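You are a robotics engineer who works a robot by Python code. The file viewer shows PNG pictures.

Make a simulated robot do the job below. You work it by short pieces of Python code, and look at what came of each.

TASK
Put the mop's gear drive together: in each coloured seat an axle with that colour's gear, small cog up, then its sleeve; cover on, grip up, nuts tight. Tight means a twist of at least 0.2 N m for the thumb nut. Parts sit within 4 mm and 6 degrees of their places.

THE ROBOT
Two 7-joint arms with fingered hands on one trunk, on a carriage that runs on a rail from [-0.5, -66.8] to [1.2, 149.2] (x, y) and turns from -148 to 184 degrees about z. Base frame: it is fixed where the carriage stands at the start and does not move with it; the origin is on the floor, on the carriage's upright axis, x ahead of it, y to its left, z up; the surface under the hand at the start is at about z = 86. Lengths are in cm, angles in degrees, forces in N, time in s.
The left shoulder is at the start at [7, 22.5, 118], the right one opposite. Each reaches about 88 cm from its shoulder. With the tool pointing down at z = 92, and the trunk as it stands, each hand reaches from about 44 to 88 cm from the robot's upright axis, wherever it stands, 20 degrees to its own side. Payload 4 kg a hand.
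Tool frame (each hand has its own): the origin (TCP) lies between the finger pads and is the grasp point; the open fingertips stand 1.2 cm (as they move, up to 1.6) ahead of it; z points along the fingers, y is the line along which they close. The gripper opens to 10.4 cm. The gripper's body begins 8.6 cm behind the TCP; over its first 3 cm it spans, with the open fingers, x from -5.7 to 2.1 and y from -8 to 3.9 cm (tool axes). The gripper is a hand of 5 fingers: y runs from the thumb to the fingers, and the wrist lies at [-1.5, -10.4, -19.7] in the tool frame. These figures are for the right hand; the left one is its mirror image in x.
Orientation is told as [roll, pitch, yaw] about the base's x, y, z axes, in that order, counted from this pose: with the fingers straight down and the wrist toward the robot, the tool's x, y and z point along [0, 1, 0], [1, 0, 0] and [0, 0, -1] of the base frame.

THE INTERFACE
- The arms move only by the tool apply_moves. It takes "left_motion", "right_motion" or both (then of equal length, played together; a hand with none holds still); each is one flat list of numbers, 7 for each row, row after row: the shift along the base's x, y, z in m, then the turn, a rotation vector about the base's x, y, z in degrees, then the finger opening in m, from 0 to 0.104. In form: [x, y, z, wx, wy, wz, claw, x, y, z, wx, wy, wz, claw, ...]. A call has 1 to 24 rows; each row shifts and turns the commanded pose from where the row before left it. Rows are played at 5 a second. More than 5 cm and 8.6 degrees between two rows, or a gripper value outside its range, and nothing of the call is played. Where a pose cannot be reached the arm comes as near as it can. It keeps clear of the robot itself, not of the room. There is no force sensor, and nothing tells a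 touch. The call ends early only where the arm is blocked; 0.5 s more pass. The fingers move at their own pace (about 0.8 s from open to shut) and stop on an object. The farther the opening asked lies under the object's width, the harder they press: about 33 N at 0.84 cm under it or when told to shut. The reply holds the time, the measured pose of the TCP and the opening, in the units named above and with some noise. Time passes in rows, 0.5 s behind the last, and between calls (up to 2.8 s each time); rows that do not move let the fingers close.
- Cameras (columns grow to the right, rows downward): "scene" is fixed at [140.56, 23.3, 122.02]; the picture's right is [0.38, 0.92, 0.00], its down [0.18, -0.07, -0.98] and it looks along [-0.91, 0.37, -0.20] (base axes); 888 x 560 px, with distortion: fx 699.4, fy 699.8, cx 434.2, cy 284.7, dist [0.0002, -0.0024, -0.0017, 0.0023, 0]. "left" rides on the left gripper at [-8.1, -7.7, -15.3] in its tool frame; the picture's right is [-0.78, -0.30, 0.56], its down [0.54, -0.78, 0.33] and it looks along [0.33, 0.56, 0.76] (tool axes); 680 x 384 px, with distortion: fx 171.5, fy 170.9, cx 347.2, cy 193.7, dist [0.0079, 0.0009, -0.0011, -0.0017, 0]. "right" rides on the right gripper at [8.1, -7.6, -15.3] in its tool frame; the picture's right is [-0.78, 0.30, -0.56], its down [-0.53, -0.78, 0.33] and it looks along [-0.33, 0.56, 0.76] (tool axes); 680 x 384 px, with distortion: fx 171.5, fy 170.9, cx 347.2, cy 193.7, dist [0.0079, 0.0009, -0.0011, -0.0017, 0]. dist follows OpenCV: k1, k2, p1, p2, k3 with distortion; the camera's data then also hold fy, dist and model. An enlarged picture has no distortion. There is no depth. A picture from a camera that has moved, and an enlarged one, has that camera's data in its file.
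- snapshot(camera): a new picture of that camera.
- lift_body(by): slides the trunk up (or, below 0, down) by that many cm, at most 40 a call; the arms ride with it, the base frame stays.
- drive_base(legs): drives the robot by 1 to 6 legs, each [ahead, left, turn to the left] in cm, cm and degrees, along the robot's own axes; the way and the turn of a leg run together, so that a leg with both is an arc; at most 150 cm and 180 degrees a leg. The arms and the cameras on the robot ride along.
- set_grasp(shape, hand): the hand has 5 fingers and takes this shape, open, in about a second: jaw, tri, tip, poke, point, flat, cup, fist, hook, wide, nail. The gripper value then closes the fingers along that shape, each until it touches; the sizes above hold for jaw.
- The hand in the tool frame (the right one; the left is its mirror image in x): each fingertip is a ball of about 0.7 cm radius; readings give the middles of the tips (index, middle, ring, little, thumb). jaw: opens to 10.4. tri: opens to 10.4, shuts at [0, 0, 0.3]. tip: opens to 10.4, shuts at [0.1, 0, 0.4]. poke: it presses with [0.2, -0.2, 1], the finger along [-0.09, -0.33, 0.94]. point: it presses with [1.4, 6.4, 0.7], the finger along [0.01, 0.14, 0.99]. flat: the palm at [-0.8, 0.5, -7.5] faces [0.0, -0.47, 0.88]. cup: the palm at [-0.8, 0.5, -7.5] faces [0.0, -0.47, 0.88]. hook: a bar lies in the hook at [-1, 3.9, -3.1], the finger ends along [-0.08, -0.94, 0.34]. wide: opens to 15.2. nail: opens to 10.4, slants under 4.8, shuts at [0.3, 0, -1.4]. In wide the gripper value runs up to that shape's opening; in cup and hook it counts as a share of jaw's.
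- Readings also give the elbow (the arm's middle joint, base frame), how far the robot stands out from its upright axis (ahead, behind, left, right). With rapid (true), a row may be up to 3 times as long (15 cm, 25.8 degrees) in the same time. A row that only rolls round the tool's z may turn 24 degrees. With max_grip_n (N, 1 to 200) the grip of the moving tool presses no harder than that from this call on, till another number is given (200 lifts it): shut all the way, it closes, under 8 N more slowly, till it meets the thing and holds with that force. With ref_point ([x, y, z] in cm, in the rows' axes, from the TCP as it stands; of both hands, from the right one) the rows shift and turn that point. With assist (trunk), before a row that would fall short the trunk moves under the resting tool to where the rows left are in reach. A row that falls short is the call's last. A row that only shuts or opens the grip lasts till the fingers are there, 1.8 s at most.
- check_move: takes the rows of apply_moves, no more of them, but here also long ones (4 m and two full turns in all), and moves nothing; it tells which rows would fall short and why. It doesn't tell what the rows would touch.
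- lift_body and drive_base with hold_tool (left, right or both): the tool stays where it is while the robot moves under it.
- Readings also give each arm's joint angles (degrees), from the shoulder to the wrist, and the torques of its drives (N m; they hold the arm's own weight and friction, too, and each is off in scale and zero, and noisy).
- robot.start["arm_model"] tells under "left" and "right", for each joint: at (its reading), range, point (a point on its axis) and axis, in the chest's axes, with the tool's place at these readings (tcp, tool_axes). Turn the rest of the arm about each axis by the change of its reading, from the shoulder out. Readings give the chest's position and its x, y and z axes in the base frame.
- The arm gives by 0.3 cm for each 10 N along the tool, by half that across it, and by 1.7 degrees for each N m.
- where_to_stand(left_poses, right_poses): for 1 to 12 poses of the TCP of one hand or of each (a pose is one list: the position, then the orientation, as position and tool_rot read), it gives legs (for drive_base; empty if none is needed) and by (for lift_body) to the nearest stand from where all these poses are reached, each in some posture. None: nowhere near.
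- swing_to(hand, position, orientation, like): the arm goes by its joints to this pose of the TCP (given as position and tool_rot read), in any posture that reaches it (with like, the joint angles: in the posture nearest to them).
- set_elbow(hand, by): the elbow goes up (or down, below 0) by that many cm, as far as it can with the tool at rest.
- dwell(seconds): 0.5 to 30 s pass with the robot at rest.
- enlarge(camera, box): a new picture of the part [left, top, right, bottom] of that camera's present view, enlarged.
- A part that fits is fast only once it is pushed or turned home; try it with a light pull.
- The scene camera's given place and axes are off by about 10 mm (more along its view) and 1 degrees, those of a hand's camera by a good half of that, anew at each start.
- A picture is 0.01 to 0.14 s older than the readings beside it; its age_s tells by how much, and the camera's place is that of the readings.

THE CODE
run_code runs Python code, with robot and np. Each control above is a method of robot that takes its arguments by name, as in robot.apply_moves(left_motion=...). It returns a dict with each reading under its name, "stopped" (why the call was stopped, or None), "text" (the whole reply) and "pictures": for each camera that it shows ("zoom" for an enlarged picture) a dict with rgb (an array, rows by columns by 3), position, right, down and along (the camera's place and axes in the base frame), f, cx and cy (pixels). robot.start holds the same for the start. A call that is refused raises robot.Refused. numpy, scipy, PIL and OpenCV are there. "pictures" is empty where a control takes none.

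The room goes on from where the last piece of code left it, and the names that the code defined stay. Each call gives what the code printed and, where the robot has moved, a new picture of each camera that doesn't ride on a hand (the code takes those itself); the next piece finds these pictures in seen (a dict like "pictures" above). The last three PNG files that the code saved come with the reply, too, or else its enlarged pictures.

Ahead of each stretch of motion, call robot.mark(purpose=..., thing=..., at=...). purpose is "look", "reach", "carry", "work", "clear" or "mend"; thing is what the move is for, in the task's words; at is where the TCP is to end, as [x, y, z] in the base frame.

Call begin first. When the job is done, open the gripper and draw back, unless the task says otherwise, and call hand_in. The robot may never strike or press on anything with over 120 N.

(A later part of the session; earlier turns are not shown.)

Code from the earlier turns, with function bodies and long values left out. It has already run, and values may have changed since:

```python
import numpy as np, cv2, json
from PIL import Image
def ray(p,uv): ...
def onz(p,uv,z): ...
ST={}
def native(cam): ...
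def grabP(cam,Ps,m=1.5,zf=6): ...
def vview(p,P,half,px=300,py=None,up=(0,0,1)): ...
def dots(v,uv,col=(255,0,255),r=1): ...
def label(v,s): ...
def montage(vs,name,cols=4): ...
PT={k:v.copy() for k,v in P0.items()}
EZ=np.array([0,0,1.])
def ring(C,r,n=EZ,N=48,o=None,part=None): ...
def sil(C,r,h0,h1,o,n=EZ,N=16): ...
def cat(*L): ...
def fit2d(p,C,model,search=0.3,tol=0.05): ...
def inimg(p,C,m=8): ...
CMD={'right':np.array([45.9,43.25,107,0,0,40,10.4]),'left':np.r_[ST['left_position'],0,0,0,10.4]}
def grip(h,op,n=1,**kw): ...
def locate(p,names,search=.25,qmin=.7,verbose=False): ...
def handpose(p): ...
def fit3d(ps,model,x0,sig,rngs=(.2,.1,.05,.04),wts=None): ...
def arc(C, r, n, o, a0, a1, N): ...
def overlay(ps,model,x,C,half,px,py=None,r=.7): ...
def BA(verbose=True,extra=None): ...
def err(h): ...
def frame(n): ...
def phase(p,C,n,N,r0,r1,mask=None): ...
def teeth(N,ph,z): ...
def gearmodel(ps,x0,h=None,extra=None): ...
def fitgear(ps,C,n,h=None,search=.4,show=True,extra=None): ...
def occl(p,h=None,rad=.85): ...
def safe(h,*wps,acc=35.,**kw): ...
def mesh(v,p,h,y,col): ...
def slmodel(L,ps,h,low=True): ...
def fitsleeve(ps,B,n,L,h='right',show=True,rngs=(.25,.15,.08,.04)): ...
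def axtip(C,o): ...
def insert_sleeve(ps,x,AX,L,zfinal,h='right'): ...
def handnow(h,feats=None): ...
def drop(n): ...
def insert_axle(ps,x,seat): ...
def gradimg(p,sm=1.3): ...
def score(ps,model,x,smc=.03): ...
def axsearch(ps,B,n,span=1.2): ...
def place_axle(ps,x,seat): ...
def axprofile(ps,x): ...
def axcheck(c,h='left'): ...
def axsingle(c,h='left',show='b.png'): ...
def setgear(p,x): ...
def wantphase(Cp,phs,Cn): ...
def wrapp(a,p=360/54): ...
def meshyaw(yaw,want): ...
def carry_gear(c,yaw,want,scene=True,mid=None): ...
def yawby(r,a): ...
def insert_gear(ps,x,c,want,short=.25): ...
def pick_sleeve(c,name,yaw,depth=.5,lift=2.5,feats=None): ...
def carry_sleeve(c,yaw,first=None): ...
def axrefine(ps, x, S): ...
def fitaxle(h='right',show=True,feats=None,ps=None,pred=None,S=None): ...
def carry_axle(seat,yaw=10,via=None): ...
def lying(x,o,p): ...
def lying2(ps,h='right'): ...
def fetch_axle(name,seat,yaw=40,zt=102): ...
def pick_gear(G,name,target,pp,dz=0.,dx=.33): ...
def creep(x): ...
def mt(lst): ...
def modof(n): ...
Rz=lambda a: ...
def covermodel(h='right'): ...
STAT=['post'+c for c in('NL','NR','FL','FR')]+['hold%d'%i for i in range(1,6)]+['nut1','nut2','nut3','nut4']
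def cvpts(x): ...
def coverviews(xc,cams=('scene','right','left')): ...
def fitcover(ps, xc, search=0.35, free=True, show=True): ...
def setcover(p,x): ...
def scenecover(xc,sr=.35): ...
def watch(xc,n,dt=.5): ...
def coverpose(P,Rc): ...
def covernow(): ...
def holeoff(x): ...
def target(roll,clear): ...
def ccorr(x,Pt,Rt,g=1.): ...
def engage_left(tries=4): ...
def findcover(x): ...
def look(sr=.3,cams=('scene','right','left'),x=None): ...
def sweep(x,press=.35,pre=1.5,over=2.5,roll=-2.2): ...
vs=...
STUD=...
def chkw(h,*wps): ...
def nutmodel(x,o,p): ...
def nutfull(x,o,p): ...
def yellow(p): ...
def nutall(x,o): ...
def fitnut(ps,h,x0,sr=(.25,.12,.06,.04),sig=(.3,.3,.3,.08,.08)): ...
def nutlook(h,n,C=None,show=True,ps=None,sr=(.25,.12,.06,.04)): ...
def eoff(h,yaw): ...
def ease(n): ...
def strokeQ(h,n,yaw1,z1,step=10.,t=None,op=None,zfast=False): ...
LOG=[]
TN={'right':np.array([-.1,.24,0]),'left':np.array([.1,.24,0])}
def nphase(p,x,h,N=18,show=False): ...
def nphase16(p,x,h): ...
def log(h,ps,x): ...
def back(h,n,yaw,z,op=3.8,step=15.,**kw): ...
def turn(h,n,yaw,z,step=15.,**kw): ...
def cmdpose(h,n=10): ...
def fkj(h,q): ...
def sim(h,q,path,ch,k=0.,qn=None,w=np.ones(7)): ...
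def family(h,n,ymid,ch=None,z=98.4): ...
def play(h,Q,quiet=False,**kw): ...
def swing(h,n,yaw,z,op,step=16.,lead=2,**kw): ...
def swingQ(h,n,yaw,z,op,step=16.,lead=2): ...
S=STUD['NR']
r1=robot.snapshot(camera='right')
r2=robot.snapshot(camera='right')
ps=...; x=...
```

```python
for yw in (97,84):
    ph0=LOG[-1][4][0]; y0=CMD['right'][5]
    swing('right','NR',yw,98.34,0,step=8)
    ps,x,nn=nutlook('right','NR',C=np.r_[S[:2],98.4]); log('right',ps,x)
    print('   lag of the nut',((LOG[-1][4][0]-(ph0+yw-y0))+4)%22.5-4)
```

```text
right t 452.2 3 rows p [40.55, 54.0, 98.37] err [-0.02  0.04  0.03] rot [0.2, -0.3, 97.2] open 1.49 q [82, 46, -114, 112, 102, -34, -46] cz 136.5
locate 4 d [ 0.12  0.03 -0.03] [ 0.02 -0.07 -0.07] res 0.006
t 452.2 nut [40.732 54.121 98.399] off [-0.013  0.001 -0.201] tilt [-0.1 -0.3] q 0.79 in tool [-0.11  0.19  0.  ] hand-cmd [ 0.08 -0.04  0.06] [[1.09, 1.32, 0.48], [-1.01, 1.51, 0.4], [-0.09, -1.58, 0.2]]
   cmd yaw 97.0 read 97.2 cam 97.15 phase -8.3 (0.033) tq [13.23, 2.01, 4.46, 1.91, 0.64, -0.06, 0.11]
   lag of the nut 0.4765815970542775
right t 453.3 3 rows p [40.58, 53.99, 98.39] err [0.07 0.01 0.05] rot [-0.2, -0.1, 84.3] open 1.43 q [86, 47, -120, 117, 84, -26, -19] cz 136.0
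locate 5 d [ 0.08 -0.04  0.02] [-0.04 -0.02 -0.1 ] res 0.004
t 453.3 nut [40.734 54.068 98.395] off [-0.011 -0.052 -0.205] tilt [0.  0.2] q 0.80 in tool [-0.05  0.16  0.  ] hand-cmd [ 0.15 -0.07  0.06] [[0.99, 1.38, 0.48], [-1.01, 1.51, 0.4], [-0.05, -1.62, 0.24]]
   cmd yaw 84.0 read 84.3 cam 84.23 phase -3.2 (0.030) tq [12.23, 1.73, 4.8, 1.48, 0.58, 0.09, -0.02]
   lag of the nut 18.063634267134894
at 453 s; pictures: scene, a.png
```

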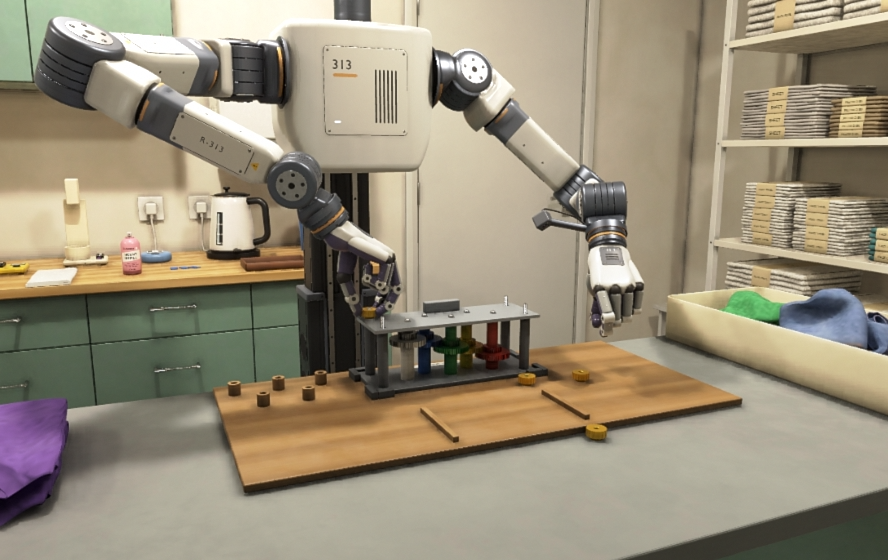

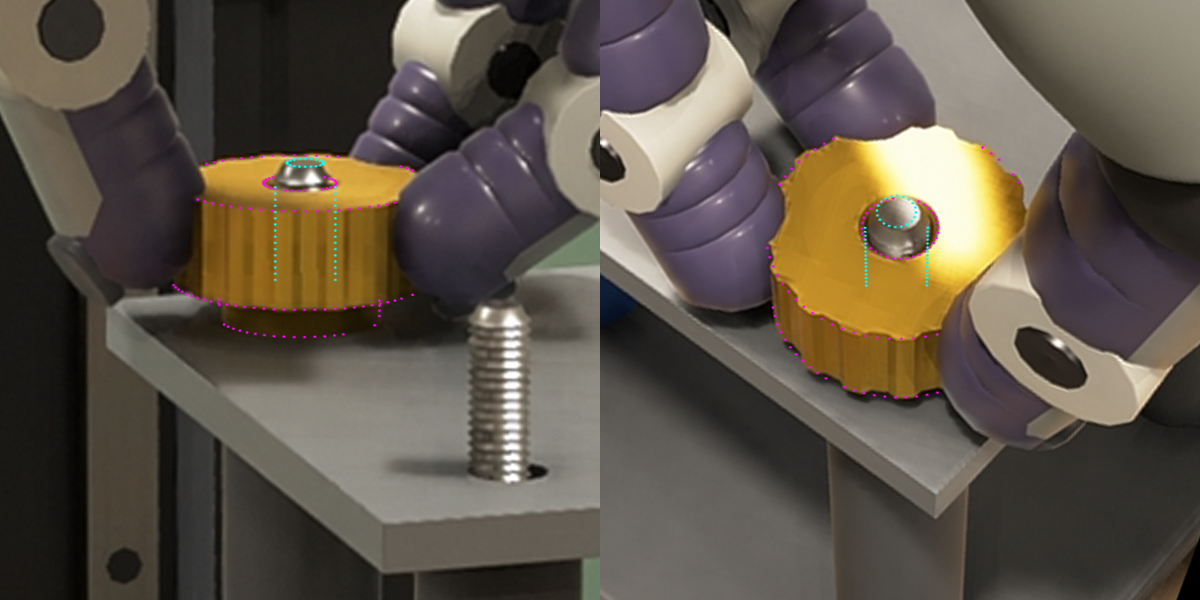

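```python
tot=0
for yw in (64,44,24,4,-16):
    ph0=LOG[-1][4][0]; y0=CMD['right'][5]
    swing('right','NR',yw,98.33,0,step=10)
    ps,x,nn=nutlook('right','NR',C=np.r_[S[:2],98.39]); log('right',ps,x)
    lag=((LOG[-1][4][0]-(ph0+yw-y0))+5)%22.5-5; tot+=lag; print('   lag of the nut %.1f total %.1f'%(lag,tot))
    if tot>9 or ST['right_tool_rot'][2]-yw>.6: break
```

```text
right t 454.4 3 rows p [40.55, 54.02, 98.38] err [ 0.11 -0.03  0.05] rot [0.1, -0.2, 64.2] open 1.40 q [76, 51, -111, 123, 49, -34, 24] cz 136.2
locate 6 d [0.01 0.   0.07] [ 0.08 -0.08  0.12] res 0.005
t 454.4 nut [40.723 54.086 98.384] off [-0.022 -0.034 -0.216] tilt [0.3 0.4] q 0.79 in tool [-0.04  0.19  0.01] hand-cmd [ 0.16 -0.12  0.06] [[1.03, 1.29, 0.4], [-1.01, 1.51, 0.4], [-0.05, -1.62, 0.24]]
   cmd yaw 64.0 read 64.2 cam 64.23 phase -0.1 (0.033) tq [10.92, 2.28, 4.79, 3.17, 0.38, 0.52, 0.13]
   lag of the nut 0.6 total 0.6
right t 455.4 3 rows p [40.52, 54.08, 98.43] err [ 0.12 -0.04  0.1 ] rot [0.1, -0.3, 44.4] open 1.40 q [65, 51, -100, 128, 30, -50, 51] cz 136.2
locate 5 d [ 0.03 -0.13  0.08] [-0.06  0.03  0.03] res 0.008
t 455.4 nut [40.758 54.065 98.389] off [ 0.013 -0.055 -0.211] tilt [0.2 0.5] q 0.74 in tool [-0.15  0.19  0.03] hand-cmd [ 0.12 -0.08  0.09] [[1.03, 1.29, 0.4], [-1.01, 1.51, 0.4], [-0.1, -1.52, 0.18]]
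   cmd yaw 44.0 read 44.4 cam 44.33 phase 7.1 (0.035) tq [9.61, 2.62, 4.51, 3.38, 0.27, 0.41, 0.06]
   lag of the nut 4.7 total 5.3
right t 456.5 3 rows p [40.51, 54.18, 98.43] err [ 0.12 -0.02  0.1 ] rot [0.0, -0.2, 24.2] open 1.45 q [59, 47, -96, 131, 19, -68, 72] cz 136.2
locate 7 d [-0.02 -0.05  0.07] [-0.04 -0.    0.06] res 0.005
t 456.5 nut [40.724 54.076 98.376] off [-0.021 -0.044 -0.224] tilt [-0.1  0.5] q 0.77 in tool [-0.14  0.16  0.02] hand-cmd [ 0.12 -0.06  0.06] [[0.81, 1.36, 0.37], [-1.01, 1.51, 0.4], [-0.1, -1.52, 0.18]]
   cmd yaw 24.0 read 24.2 cam 24.28 phase 9.1 (0.030) tq [9.0, 3.16, 4.08, 4.2, 0.11, 0.04, 0.03]
   lag of the nut -0.5 total 4.8
right t 457.6 3 rows p [40.48, 54.2, 98.39] err [ 0.06 -0.08  0.06] rot [0.0, -0.3, 4.2] open 1.45 q [54, 40, -93, 131, 15, -87, 89] cz 136.3
locate 6 d [-0.06 -0.05  0.02] [-0.05  0.01  0.01] res 0.005
t 457.6 nut [40.738 54.074 98.372] off [-0.007 -0.046 -0.228] tilt [-0.8  0.6] q 0.72 in tool [-0.22  0.22  0.04] hand-cmd [0.08 0.01 0.08] [[0.81, 1.36, 0.37], [-0.93, 1.6, 0.45], [-0.18, -1.56, 0.21]]
   cmd yaw 4.0 read 4.2 cam 4.22 phase -4.7 (0.032) tq [9.96, 2.07, 3.97, 3.86, 0.23, -0.1, 0.14]
   lag of the nut 6.2 total 11.0
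at 458 s; pictures: scene, a.png
```

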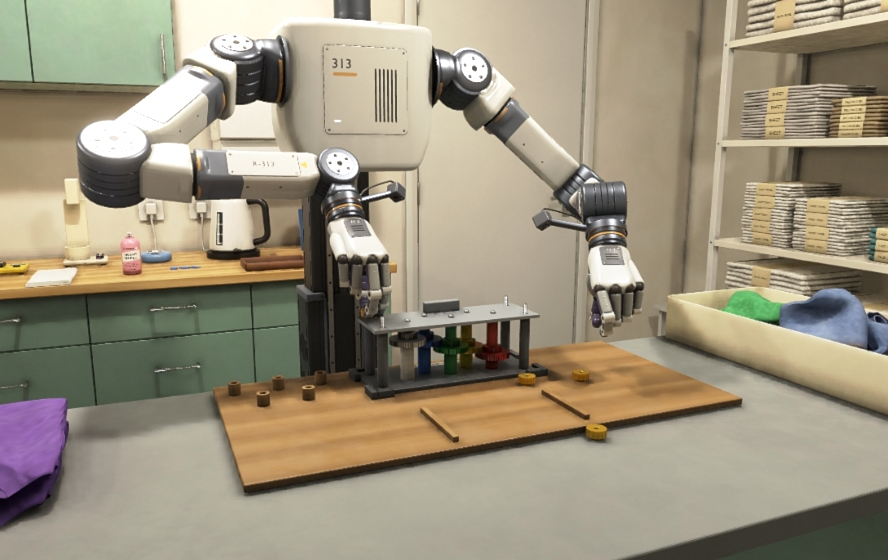

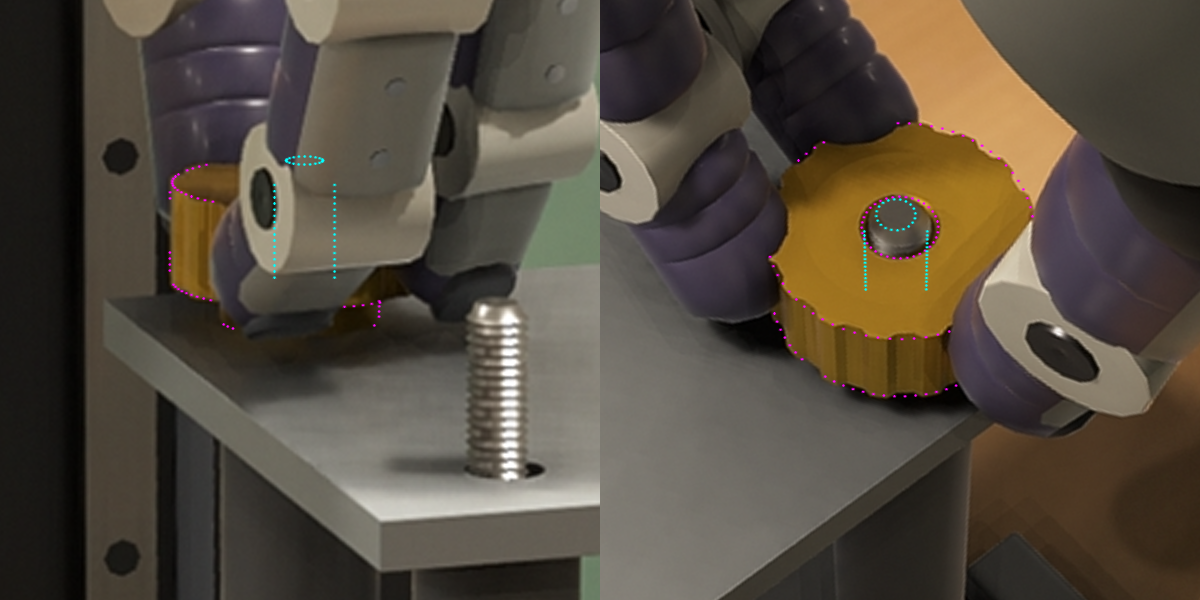

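```python
ph0=LOG[-1][4][0]; y0=CMD['right'][5]; yw=-12
swing('right','NR',yw,98.33,0,step=10)
ps,x,nn=nutlook('right','NR',C=np.r_[S[:2],98.37]); log('right',ps,x)
print('lag',((LOG[-1][4][0]-(ph0+yw-y0))+4)%22.5-4)
# cover height from its holes
xc=np.r_[0,0,0,0,0,0.]
for n in ('FR','FL','NL'):
    p=grabP('scene',[STUD[n]-[0,0,1]],2); 
    def mod(x,o,p): 
        C=np.array([STUD[n][0]+x[0],STUD[n][1]+x[1],x[2]]); return cat(arc(C,.365,EZ,o,-100,100,30))
    xx,q,sd=fit3d([p],mod,[0,.08,96.98],[.02,.1,.1],(.08,.05,.03)); print(n,xx.round(3),q)
    vs.append(overlay([p],mod,xx,STUD[n]-[0,0,1.2],1.2,300)[0]) if n!='FR' else None
    if n=='FR': vs=overlay([p],mod,xx,STUD[n]-[0,0,1.2],1.2,300)
montage(vs,'b.png')
```

```text
right t 458.6 3 rows p [40.51, 54.24, 98.4] err [ 0.05 -0.09  0.07] rot [-0.1, -0.3, -11.5] open 1.45 q [50, 34, -90, 129, 14, -101, 100] cz 136.3
locate: few features 2
t 458.6 nut [40.77  54.006 98.436] off [ 0.025 -0.114 -0.164] tilt [ 2.3 -1.5] q 0.60 in tool [-0.12  0.2  -0.1 ] hand-cmd [ 0.14 -0.17  0.01] [[1.02, 1.14, 0.35], [-0.78, 1.74, 0.4], [-0.18, -1.56, 0.21]]
   cmd yaw -12.0 read -11.5 cam -11.67 phase 7.4 (0.026) tq [9.39, 1.63, 3.62, 3.98, 0.17, -0.41, 0.15]
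lag 5.526765535100147
FR [-0.    0.01 96.98] 0.9666666388511658
FL [ 0.     0.122 97.004] 0.7666666507720947
NL [-0.     0.05  96.986] 0.8333333134651184
at 459 s; pictures: scene, a.png, b.png
```

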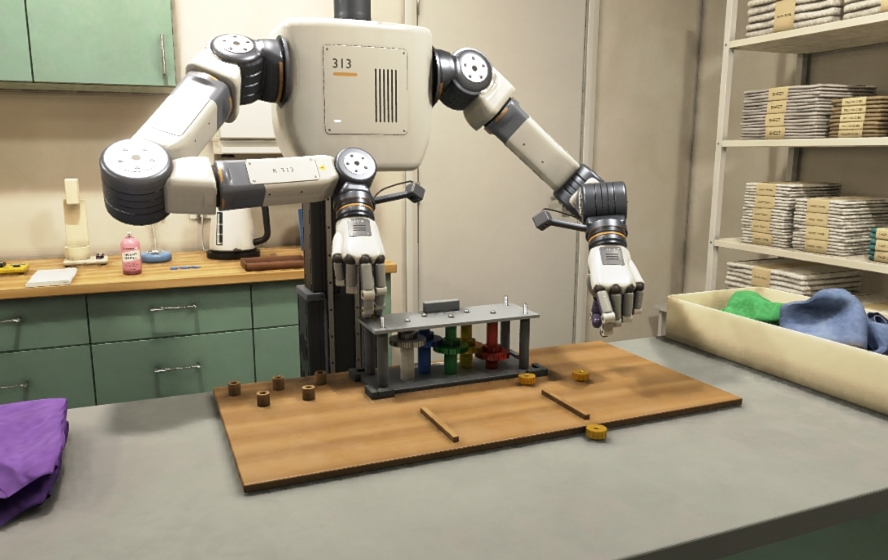

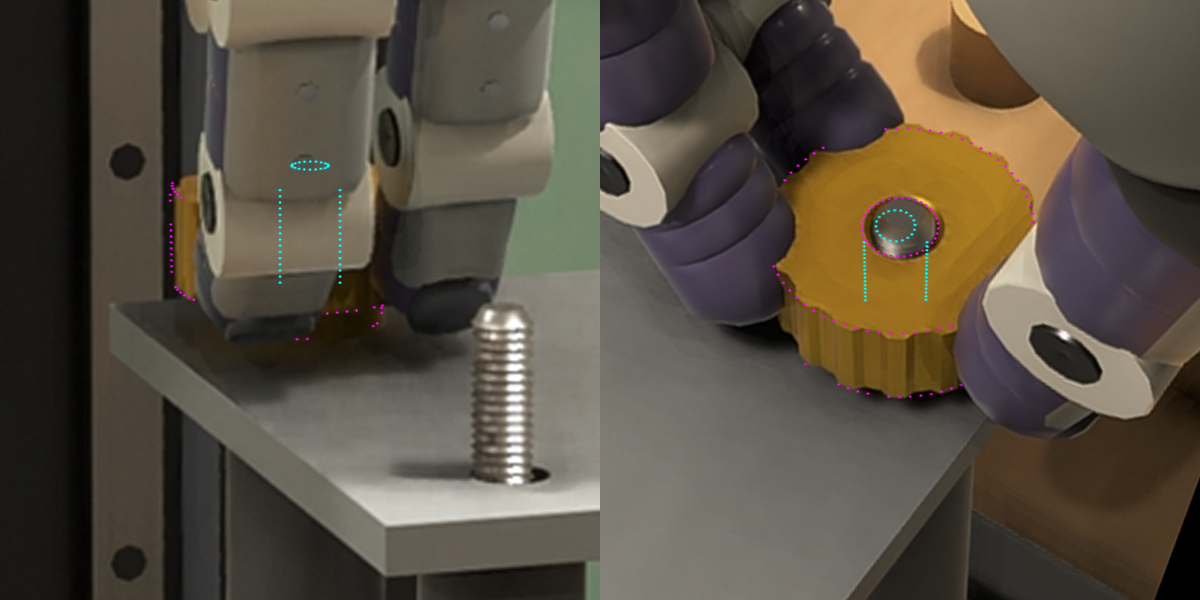

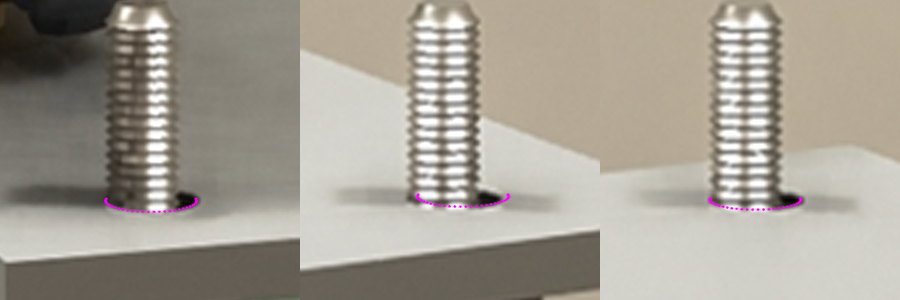

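```python
swing('right','NR',85,98.36,3.8,lead=0)
ps,x,nn=nutlook('right','NR',C=np.r_[S[:2],98.37]); log('right',ps,x)
STUD['NR'][:2]=x[:2]; S=STUD['NR']
tot=0
for yw in (73,58):
    ph0=LOG[-1][4][0]; y0=CMD['right'][5]
    swing('right','NR',yw,98.34,0,step=8,lead=0,max_grip_n=30)
    ps,x,nn=nutlook('right','NR',C=np.r_[S[:2],98.37]); log('right',ps,x)
    lag=((LOG[-1][4][0]-(ph0+yw-y0))+4)%22.5-4; tot+=lag; print('   lag of the nut %.1f total %.1f'%(lag,tot))
```

```text
right t 461.6 9 rows p [40.48, 53.85, 98.46] err [-0.04 -0.13  0.1 ] rot [0.2, -0.1, 85.1] open 3.98 q [90, 45, -124, 116, 87, -24, -21] cz 136.0
locate 5 d [ 0.03 -0.09  0.04] [ 0.03 -0.09 -0.08] res 0.009
t 461.6 nut [40.74  54.078 98.396] off [-0.005 -0.042 -0.204] tilt [0.2 0.3] q 0.80 in tool [-0.15  0.22  0.02] hand-cmd [ 0.05 -0.11  0.06] [[0.89, 2.59, 0.44], [-0.86, 2.62, 0.4], [0.01, -2.68, 0.16]]
   cmd yaw 85.0 read 85.1 cam 85.11 phase 7.7 (0.034) tq [13.0, 0.71, 5.46, 0.76, 0.29, 0.5, 0.06]
right t 463.7 4 rows p [40.24, 53.98, 98.3] err [-0.23  0.01 -0.04] rot [0.4, -0.2, 73.4] open 1.36 q [85, 48, -120, 120, 62, -27, 9] cz 136.0
locate 5 d [ 0.07 -0.02  0.05] [ 0.  -0.1  0. ] res 0.003
t 463.7 nut [40.831 54.068 98.394] off [ 0.091 -0.01  -0.206] tilt [0.2 0.4] q 0.76 in tool [-0.48  0.32 -0.  ] hand-cmd [-0.19 -0.07  0.05] [[1.04, 1.11, 0.33], [-0.94, 1.79, 0.39], [-0.31, -1.57, 0.15]]
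   cmd yaw 73.0 read 73.4 cam 73.38 phase 7.7 (0.030) tq [14.66, 1.89, 6.02, 0.43, -0.01, 0.7, 0.0]
   lag of the nut 12.0 total 12.0
right t 464.9 3 rows p [40.37, 54.12, 98.28] err [-0.05  0.09 -0.06] rot [0.2, -0.2, 58.7] open 1.43 q [74, 51, -109, 125, 42, -38, 34] cz 136.2
locate 7 d [-0.11 -0.05  0.02] [ 0.09 -0.01 -0.03] res 0.007
t 464.9 nut [40.846 54.057 98.375] off [ 0.106 -0.022 -0.225] tilt [-0.1 -0.1] q 0.79 in tool [-0.28  0.26 -0.03] hand-cmd [ 0.05 -0.05  0.  ] [[0.67, 1.39, 0.37], [-0.67, 1.71, 0.42], [-0.35, -1.51, 0.17]]
   cmd yaw 58.0 read 58.7 cam 58.59 phase 3.4 (0.032) tq [12.11, 3.05, 4.9, 1.99, 0.08, 0.04, -0.06]
   lag of the nut 10.7 total 22.7
at 465 s; pictures: scene, a.png
```

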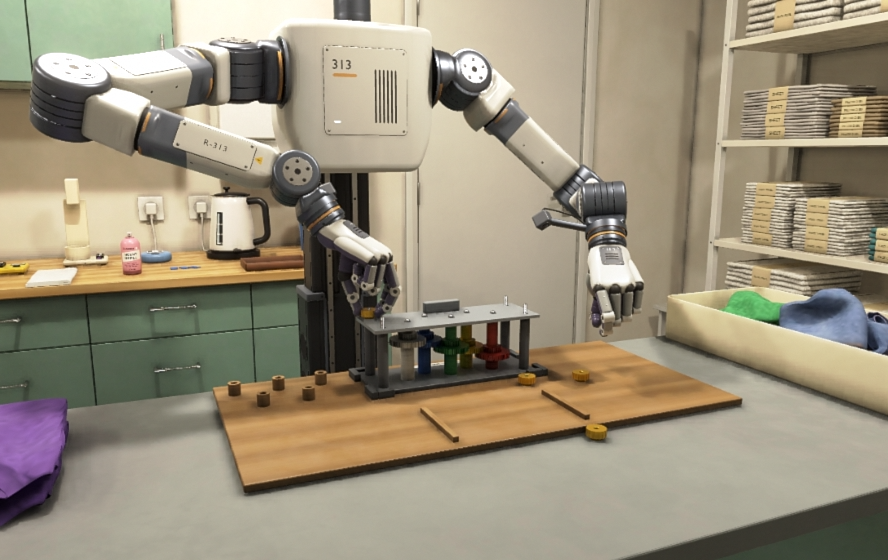

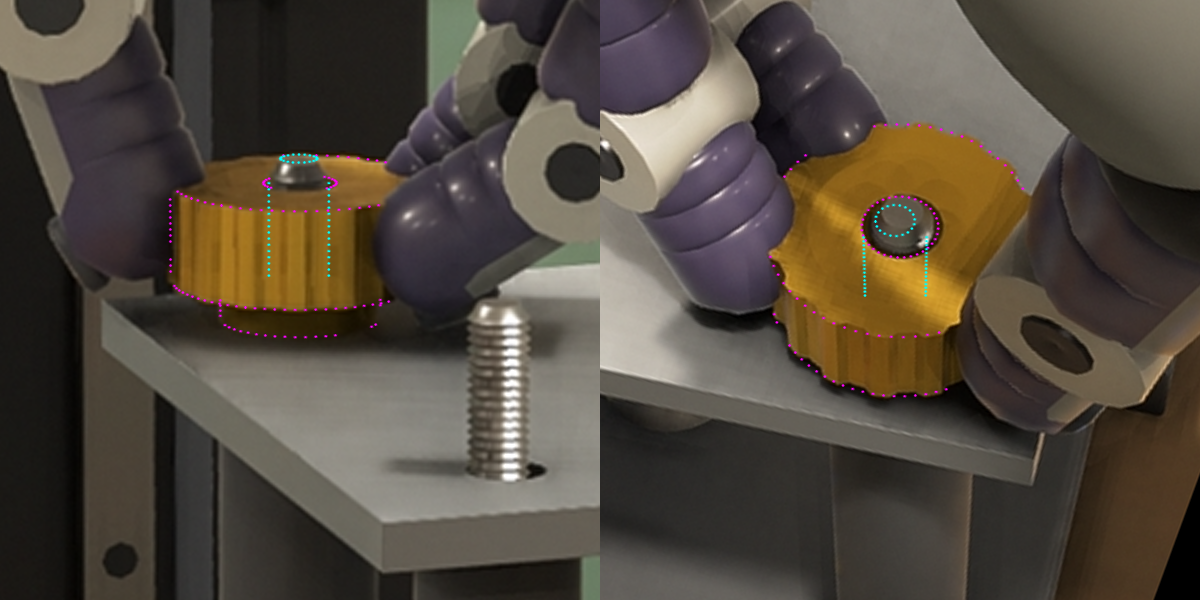

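```python
STUD['NR'][:2]=[40.8,54.07]; S=STUD['NR']
for yw in (42,):
    ph0=LOG[-1][4][0]; y0=CMD['right'][5]
    swing('right','NR',yw,98.34,0,step=8,lead=0,max_grip_n=30)
    ps,x,nn=nutlook('right','NR',C=np.r_[S[:2],98.37]); log('right',ps,x)
    lag=((LOG[-1][4][0]-(ph0+yw-y0))+4)%22.5-4; tot+=lag; print('   lag of the nut %.1f total %.1f'%(lag,tot))
def wrench(h,q,dtq):
    p,Rm,J,el=fkj(h,q); J=J.copy(); J[:3]/=100; sg=np.array([.8,.8,.5,.5,.2,.2,.06]); return np.linalg.lstsq((J.T)/sg[:,None],np.array(dtq)/sg,rcond=None)[0]
a=[l for l in LOG if abs(l[2][5]-44)<1][0]; print('wrench against the free-running nut at the same pose',wrench('right',ST['right_joint angles'],np.array(ST['right_joint torques'])-a[5]).round(2))
```

```text
right t 466.0 3 rows p [40.68, 53.76, 98.29] err [ 0.23 -0.31 -0.05] rot [0.2, 0.0, 41.8] open 0.81 q [67, 51, -103, 128, 28, -51, 56] cz 136.2
locate 5 d [ 0.08 -0.09  0.02] [ 0.2   0.32 -0.08] res 0.013
t 466.0 nut [40.675 54.14  98.421] off [-0.125  0.07  -0.179] tilt [-0.7 -0.1] q 0.76 in tool [ 0.41  0.2  -0.07] hand-cmd [ 0.34 -0.37  0.01] [[1.02, 1.2, 0.39], [-0.6, 0.92, 0.16], [-0.23, -1.13, 0.16]]
   cmd yaw 42.0 read 41.8 cam 41.88 phase 5.0 (0.036) tq [10.53, 1.85, 4.74, 5.26, 0.45, 1.18, 0.21]
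   lag of the nut 17.6 total 40.3
wrench against the free-running nut at the same pose [-2.74 -0.27  3.38  0.47 -0.12  0.1 ]
at 466 s; pictures: scene, a.png
```

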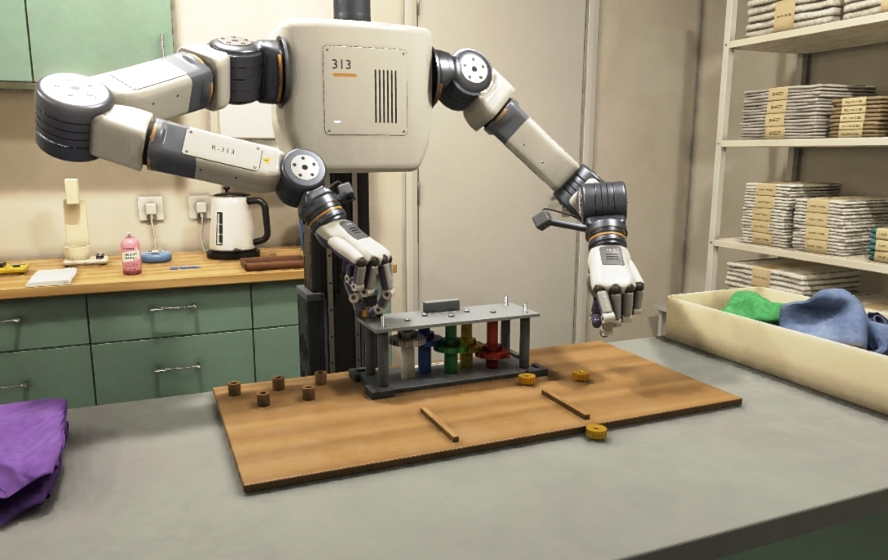

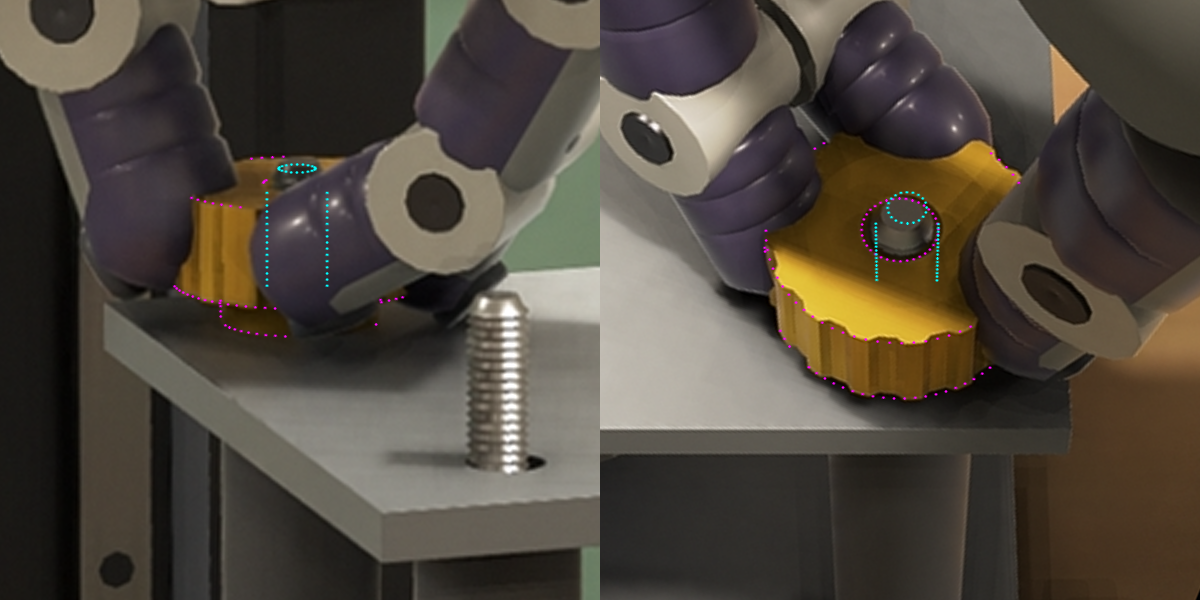

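```python
grip('right',3.8)
ps,x,nn=nutlook('right','NR',C=np.r_[S[:2],98.39]); log('right',ps,x)
QJ={84:[86,47,-120,117,84,-26,-19],64:[76,51,-111,123,49,-34,24],44:[65,51,-100,128,30,-50,51],73:[85,48,-120,120,62,-27,9],58:[74,51,-109,125,42,-38,34],-12:[50,34,-90,129,14,-101,100]}
B={84:[12.23,1.73,4.8,1.48,0.58,0.09,0.05],64:[10.92,2.28,4.79,3.17,0.38,0.52,0.07],44:[9.61,2.62,4.51,3.38,0.27,0.41,0.07]}
for y,tq in ((73,[14.66,1.89,6.02,0.43,-0.01,0.70,0.0]),(58,[12.11,3.05,4.9,1.99,0.08,0.04,-0.06])):
    b=np.array([np.interp(y,[44,64,84],[B[k][j] for k in (44,64,84)]) for j in range(7)]); print(y,wrench('right',QJ[y],np.array(tq)-b).round(2))
p,Rm,J,el=fkj('right',QJ[58]); print(J.round(2))
```

```text
right t 467.4 1 rows p [40.38, 54.05, 98.49] err [-0.07 -0.02  0.15] rot [0.3, 0.0, 42.1] open 3.78 q [67, 51, -103, 129, 28, -51, 56] cz 136.1
locate 6 d [ 0.19 -0.28  0.12] [ 0.12  0.25 -0.04] res 0.012
t 467.4 nut [40.786 54.129 98.408] off [-0.014  0.059 -0.192] tilt [0.2 0.1] q 0.74 in tool [-0.05  0.41  0.02] hand-cmd [-0.   -0.18  0.09] [[0.91, 2.61, 0.37], [-0.87, 2.65, 0.37], [0.02, -2.62, 0.35]]
   cmd yaw 42.0 read 42.1 cam 42.13 phase 4.1 (0.030) tq [11.22, 2.93, 5.02, 2.81, -0.19, 0.39, 0.02]
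73 [5.87 0.86 0.44 0.03 0.38 0.16]
58 [ 2.87 -1.27  0.68 -0.26  0.34  0.16]
[[ 37.87  13.23  31.82 -39.06 -15.28  -2.32  -2.4 ]
 [  0.   -41.71  17.26  24.6    1.84  19.92   2.85]
 [ 32.53  -3.79  33.61  17.45  -2.17   9.34   0.92]
 [  0.    -0.28   0.6    0.5    0.16   0.94   0.31]
 [ -1.     0.    -0.78   0.2    0.93  -0.05   0.52]
 [  0.    -0.96  -0.17   0.84  -0.32   0.33  -0.8 ]]
at 467 s; pictures: scene, a.png
```

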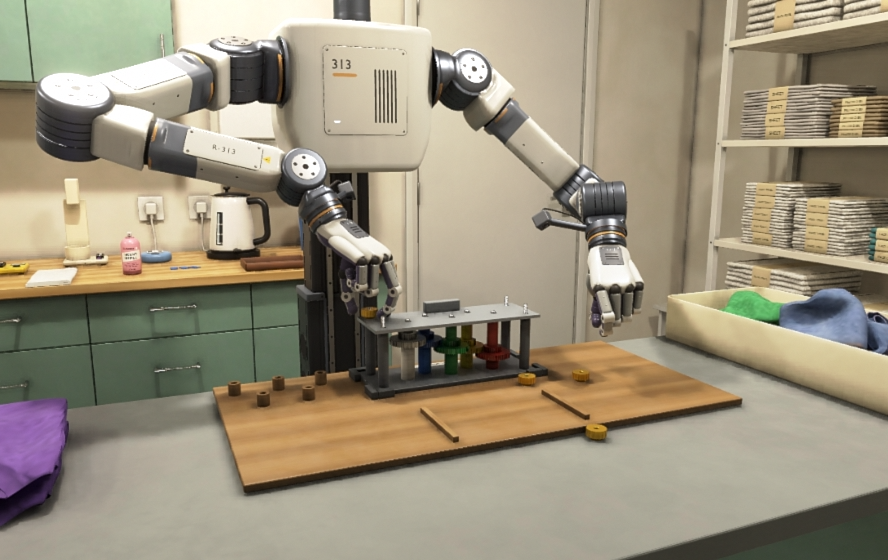

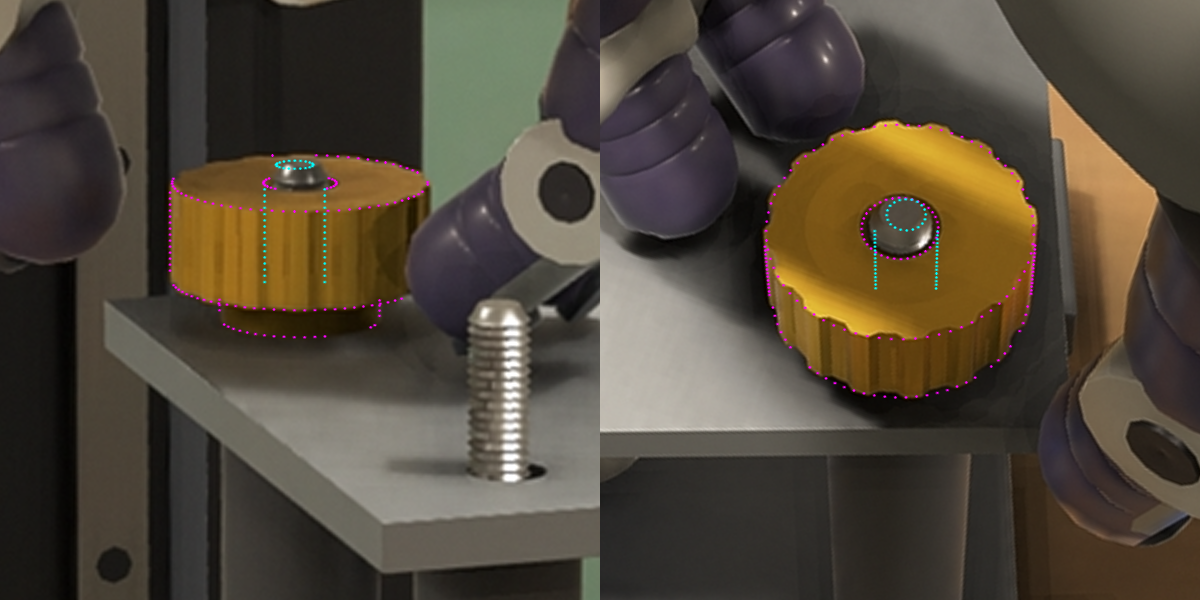

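```python
def studmod(x,o,p,n): 
    return cat(sil(x,.3,-.25,-1.3,o),ring(x,.185,N=20)) if p['cam']!='scene' else cat(sil(x,.295,-.25,-1.3,o,N=40))
def restud(names,cams=('left','right'),show=True):
    out={}; VS=[]; feats=[f for f in STAT if not f.startswith('stud')]; W={}
    for c in cams:
        W[c]=grabP(c,[PT[n] for n in feats],1.2,3.5); locate(W[c],feats,verbose=True)
    for n in names:
        P=STUD[n]; pp=[grabP('scene',[P],1.8)]
        for c in cams:
            if inimg(native(c),P,10): p=grabP(c,[P],1.8); p['d']=W[c]['d']; pp.append(p)
        txt=''
        for p in pp:
            uv,q,pts=fit2d(p,P,lambda C,o:studmod(C,o,p,n),.2); o,d=ray(p,uv)
            if p['cam']=='scene': s=np.cross(EZ,d); s/=np.linalg.norm(s); txt+=' scene side %.3f (dir %s) q %.2f;'%((o+d*((P-o)@d)-P)@s,s[:2].round(2),q)
            else: txt+=' %s %s q %.2f;'%(p['cam'],(onz(p,uv,P[2])-P)[:2].round(3),q)
            VS.append(label(dots(vview(p,P,1.2,200),pts,r=.7),p['cam']+n))
        print(n,txt)
    if show: montage(VS,'a.png',6)
restud(['FR','NL','FL'])
```

```text
locate: few features 2
locate 3 d [ 0.06 -0.15  0.02] [-0.15 -0.02 -0.02] res 0.008
FR  scene side -0.022 (dir [-0.32 -0.95]) q 0.80; right [-0.051  0.082] q 0.52;
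NL  scene side -0.025 (dir [-0.48 -0.87]) q 0.99; left [-0.01  -0.025] q 0.98; right [-0.029  0.078] q 0.95;
FL  scene side -0.013 (dir [-0.51 -0.86]) q 0.96; left [-0.027 -0.019] q 0.95; right [-0.031  0.074] q 0.98;
at 467 s; pictures: a.png
```

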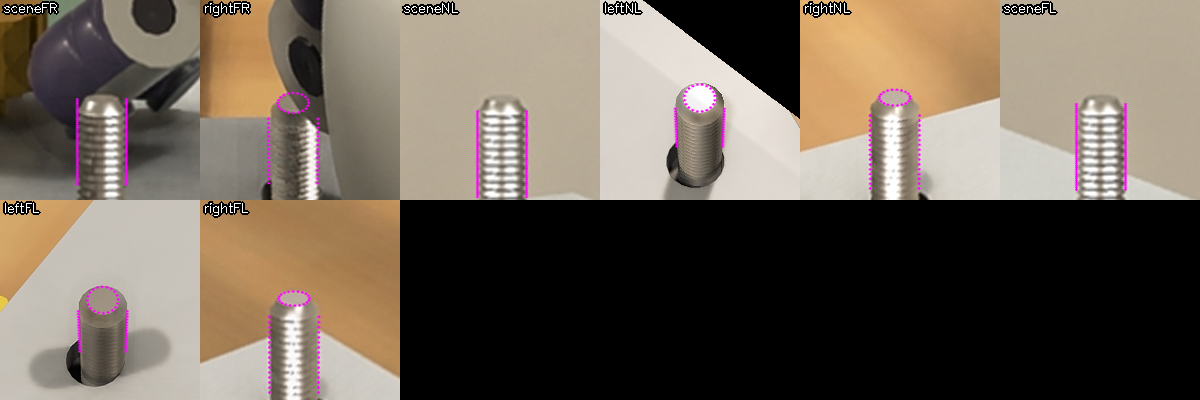

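```python
STUD['FR'][:2]=[47.16,54.09]; STUD['NL'][:2]=[40.98,77.72]; STUD['FL'][:2]=[47.37,77.66]; STUD['NR'][:2]=[40.76,54.14]
for n,P in STUD.items(): PT['stud'+n]=P.copy()
S=STUD['NR']; TL=[]
def tlog(h,n,pic=True):
    d=dict(t=ST['time_s'],cmd=CMD[h].copy(),q=np.array(ST[h+'_joint angles']),tq=np.array(ST[h+'_joint torques']),tips=np.array(ST[h+'_fingertips'])[[0,1,4]],rot=ST[h+'_tool_rot'],p=ST[h+'_position'],op=ST[h+'_opening'])
    if pic:
        import io,contextlib
        with contextlib.redirect_stdout(io.StringIO()): ps,x,nn=nutlook(h,n,C=np.r_[STUD[n][:2],98.39],show=False)
        pp,Rm=handpose(ps[1]); d.update(x=x,ph=nphase(ps[1],x,h,16)[0],it=Rm.T@(x[:3]-pp),hc=pp-CMD[h][:3],ps=ps)
    TL.append(d); print('yaw %.0f err %.1f'%(d['cmd'][5],(d['rot'][2]-d['cmd'][5]+180)%360-180),'op',d['op'],'tq',d['tq'].tolist(),'tips',d['tips'][:,:2].round(2).tolist(),*( ['ph %.1f'%d['ph'],'nut',(d['x'][:3]-STUD[n]).round(2),'tool',d['it'][:2].round(2),'hc',d['hc'].round(2)] if pic else []))
    return d
robot.mark(purpose='work',thing='thumb nut',at=[40.8,54.1,98.4])
tlog('right','NR')
grip('right',0,max_grip_n=200,quiet=True); tlog('right','NR')
for yw in (37,32,27,22):
    swing('right','NR',yw,98.34,0,step=8,lead=0,quiet=True); d=tlog('right','NR')
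    if np.linalg.norm(d['x'][:2]-S[:2])>.2 or d['op']<1.0: break
montage([vview(t['ps'][1],t['x'][:3],3,400) for t in TL[-4:]]+[vview(t['ps'][0],t['x'][:3],3,400) for t in TL[-4:]],'a.png')
```

```text
yaw 42 err 0.1 op 3.78 tq [11.22, 2.93, 5.02, 2.81, -0.19, 0.39, 0.02] tips [[0.91, 2.61], [-0.87, 2.65], [0.02, -2.62]] ph 4.2 nut [-0.04  0.01 -0.21] tool [-0.02  0.38] hc [-0.03 -0.16  0.02]
yaw 42 err 0.1 op 1.59 tq [11.09, 4.19, 5.08, 2.76, -0.32, 0.24, -0.05] tips [[1.34, 1.13], [-0.54, 1.8], [0.08, -1.53]] ph 4.7 nut [-0.03  0.01 -0.22] tool [-0.01  0.29] hc [ 0.05 -0.11 -0.05]
yaw 37 err 0.8 op 1.36 tq [13.28, 4.59, 5.78, 1.05, -0.9, -0.17, 0.0] tips [[0.96, 1.02], [-1.54, 1.76], [-0.06, -1.25]] ph 3.3 nut [ 0.14 -0.1  -0.19] tool [-0.7   0.51] hc [-0.34  0.11 -0.01]
yaw 32 err 0.8 op 0.93 tq [14.07, 8.83, 5.82, -1.31, -1.35, -2.39, -0.4] tips [[0.77, 0.22], [-0.52, 1.68], [0.16, -0.46]] ph 6.1 nut [ 1.15 -0.49  0.14] tool [-1.97  1.05] hc [-0.45  0.56  0.15]
at 471 s; pictures: scene, a.png
```

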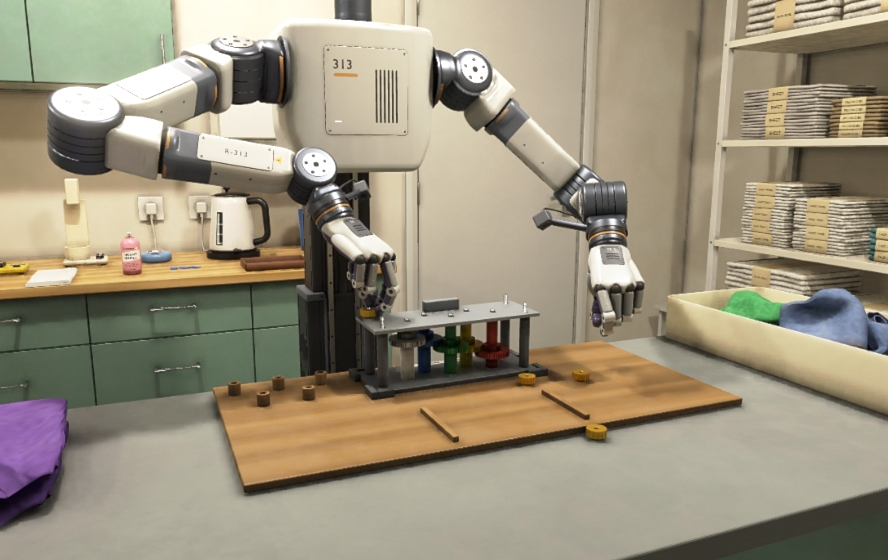

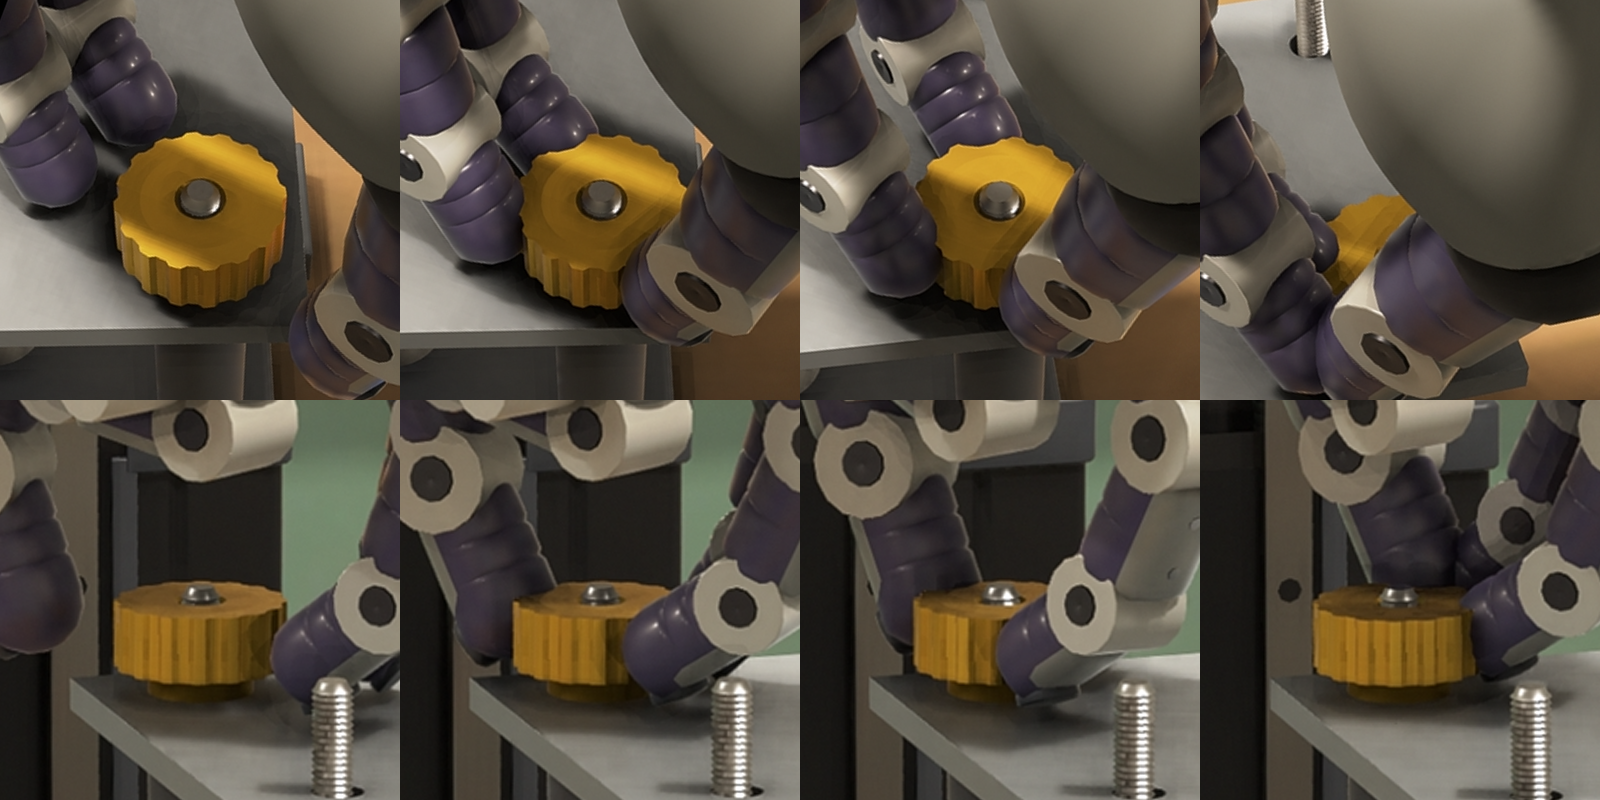

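```python
p=grabP('scene',[[44,52,87],[44,80,99]],4); Image.fromarray(vview(p,np.array([44,66,93.]),17,1400,800)['rgb']).save('a.png')
p=grabP('left',[[44,78,88],[44,78,99]],7,3); Image.fromarray(p['rgb']).save('b.png')
```

```text
at 471 s; pictures: a.png, b.png
```

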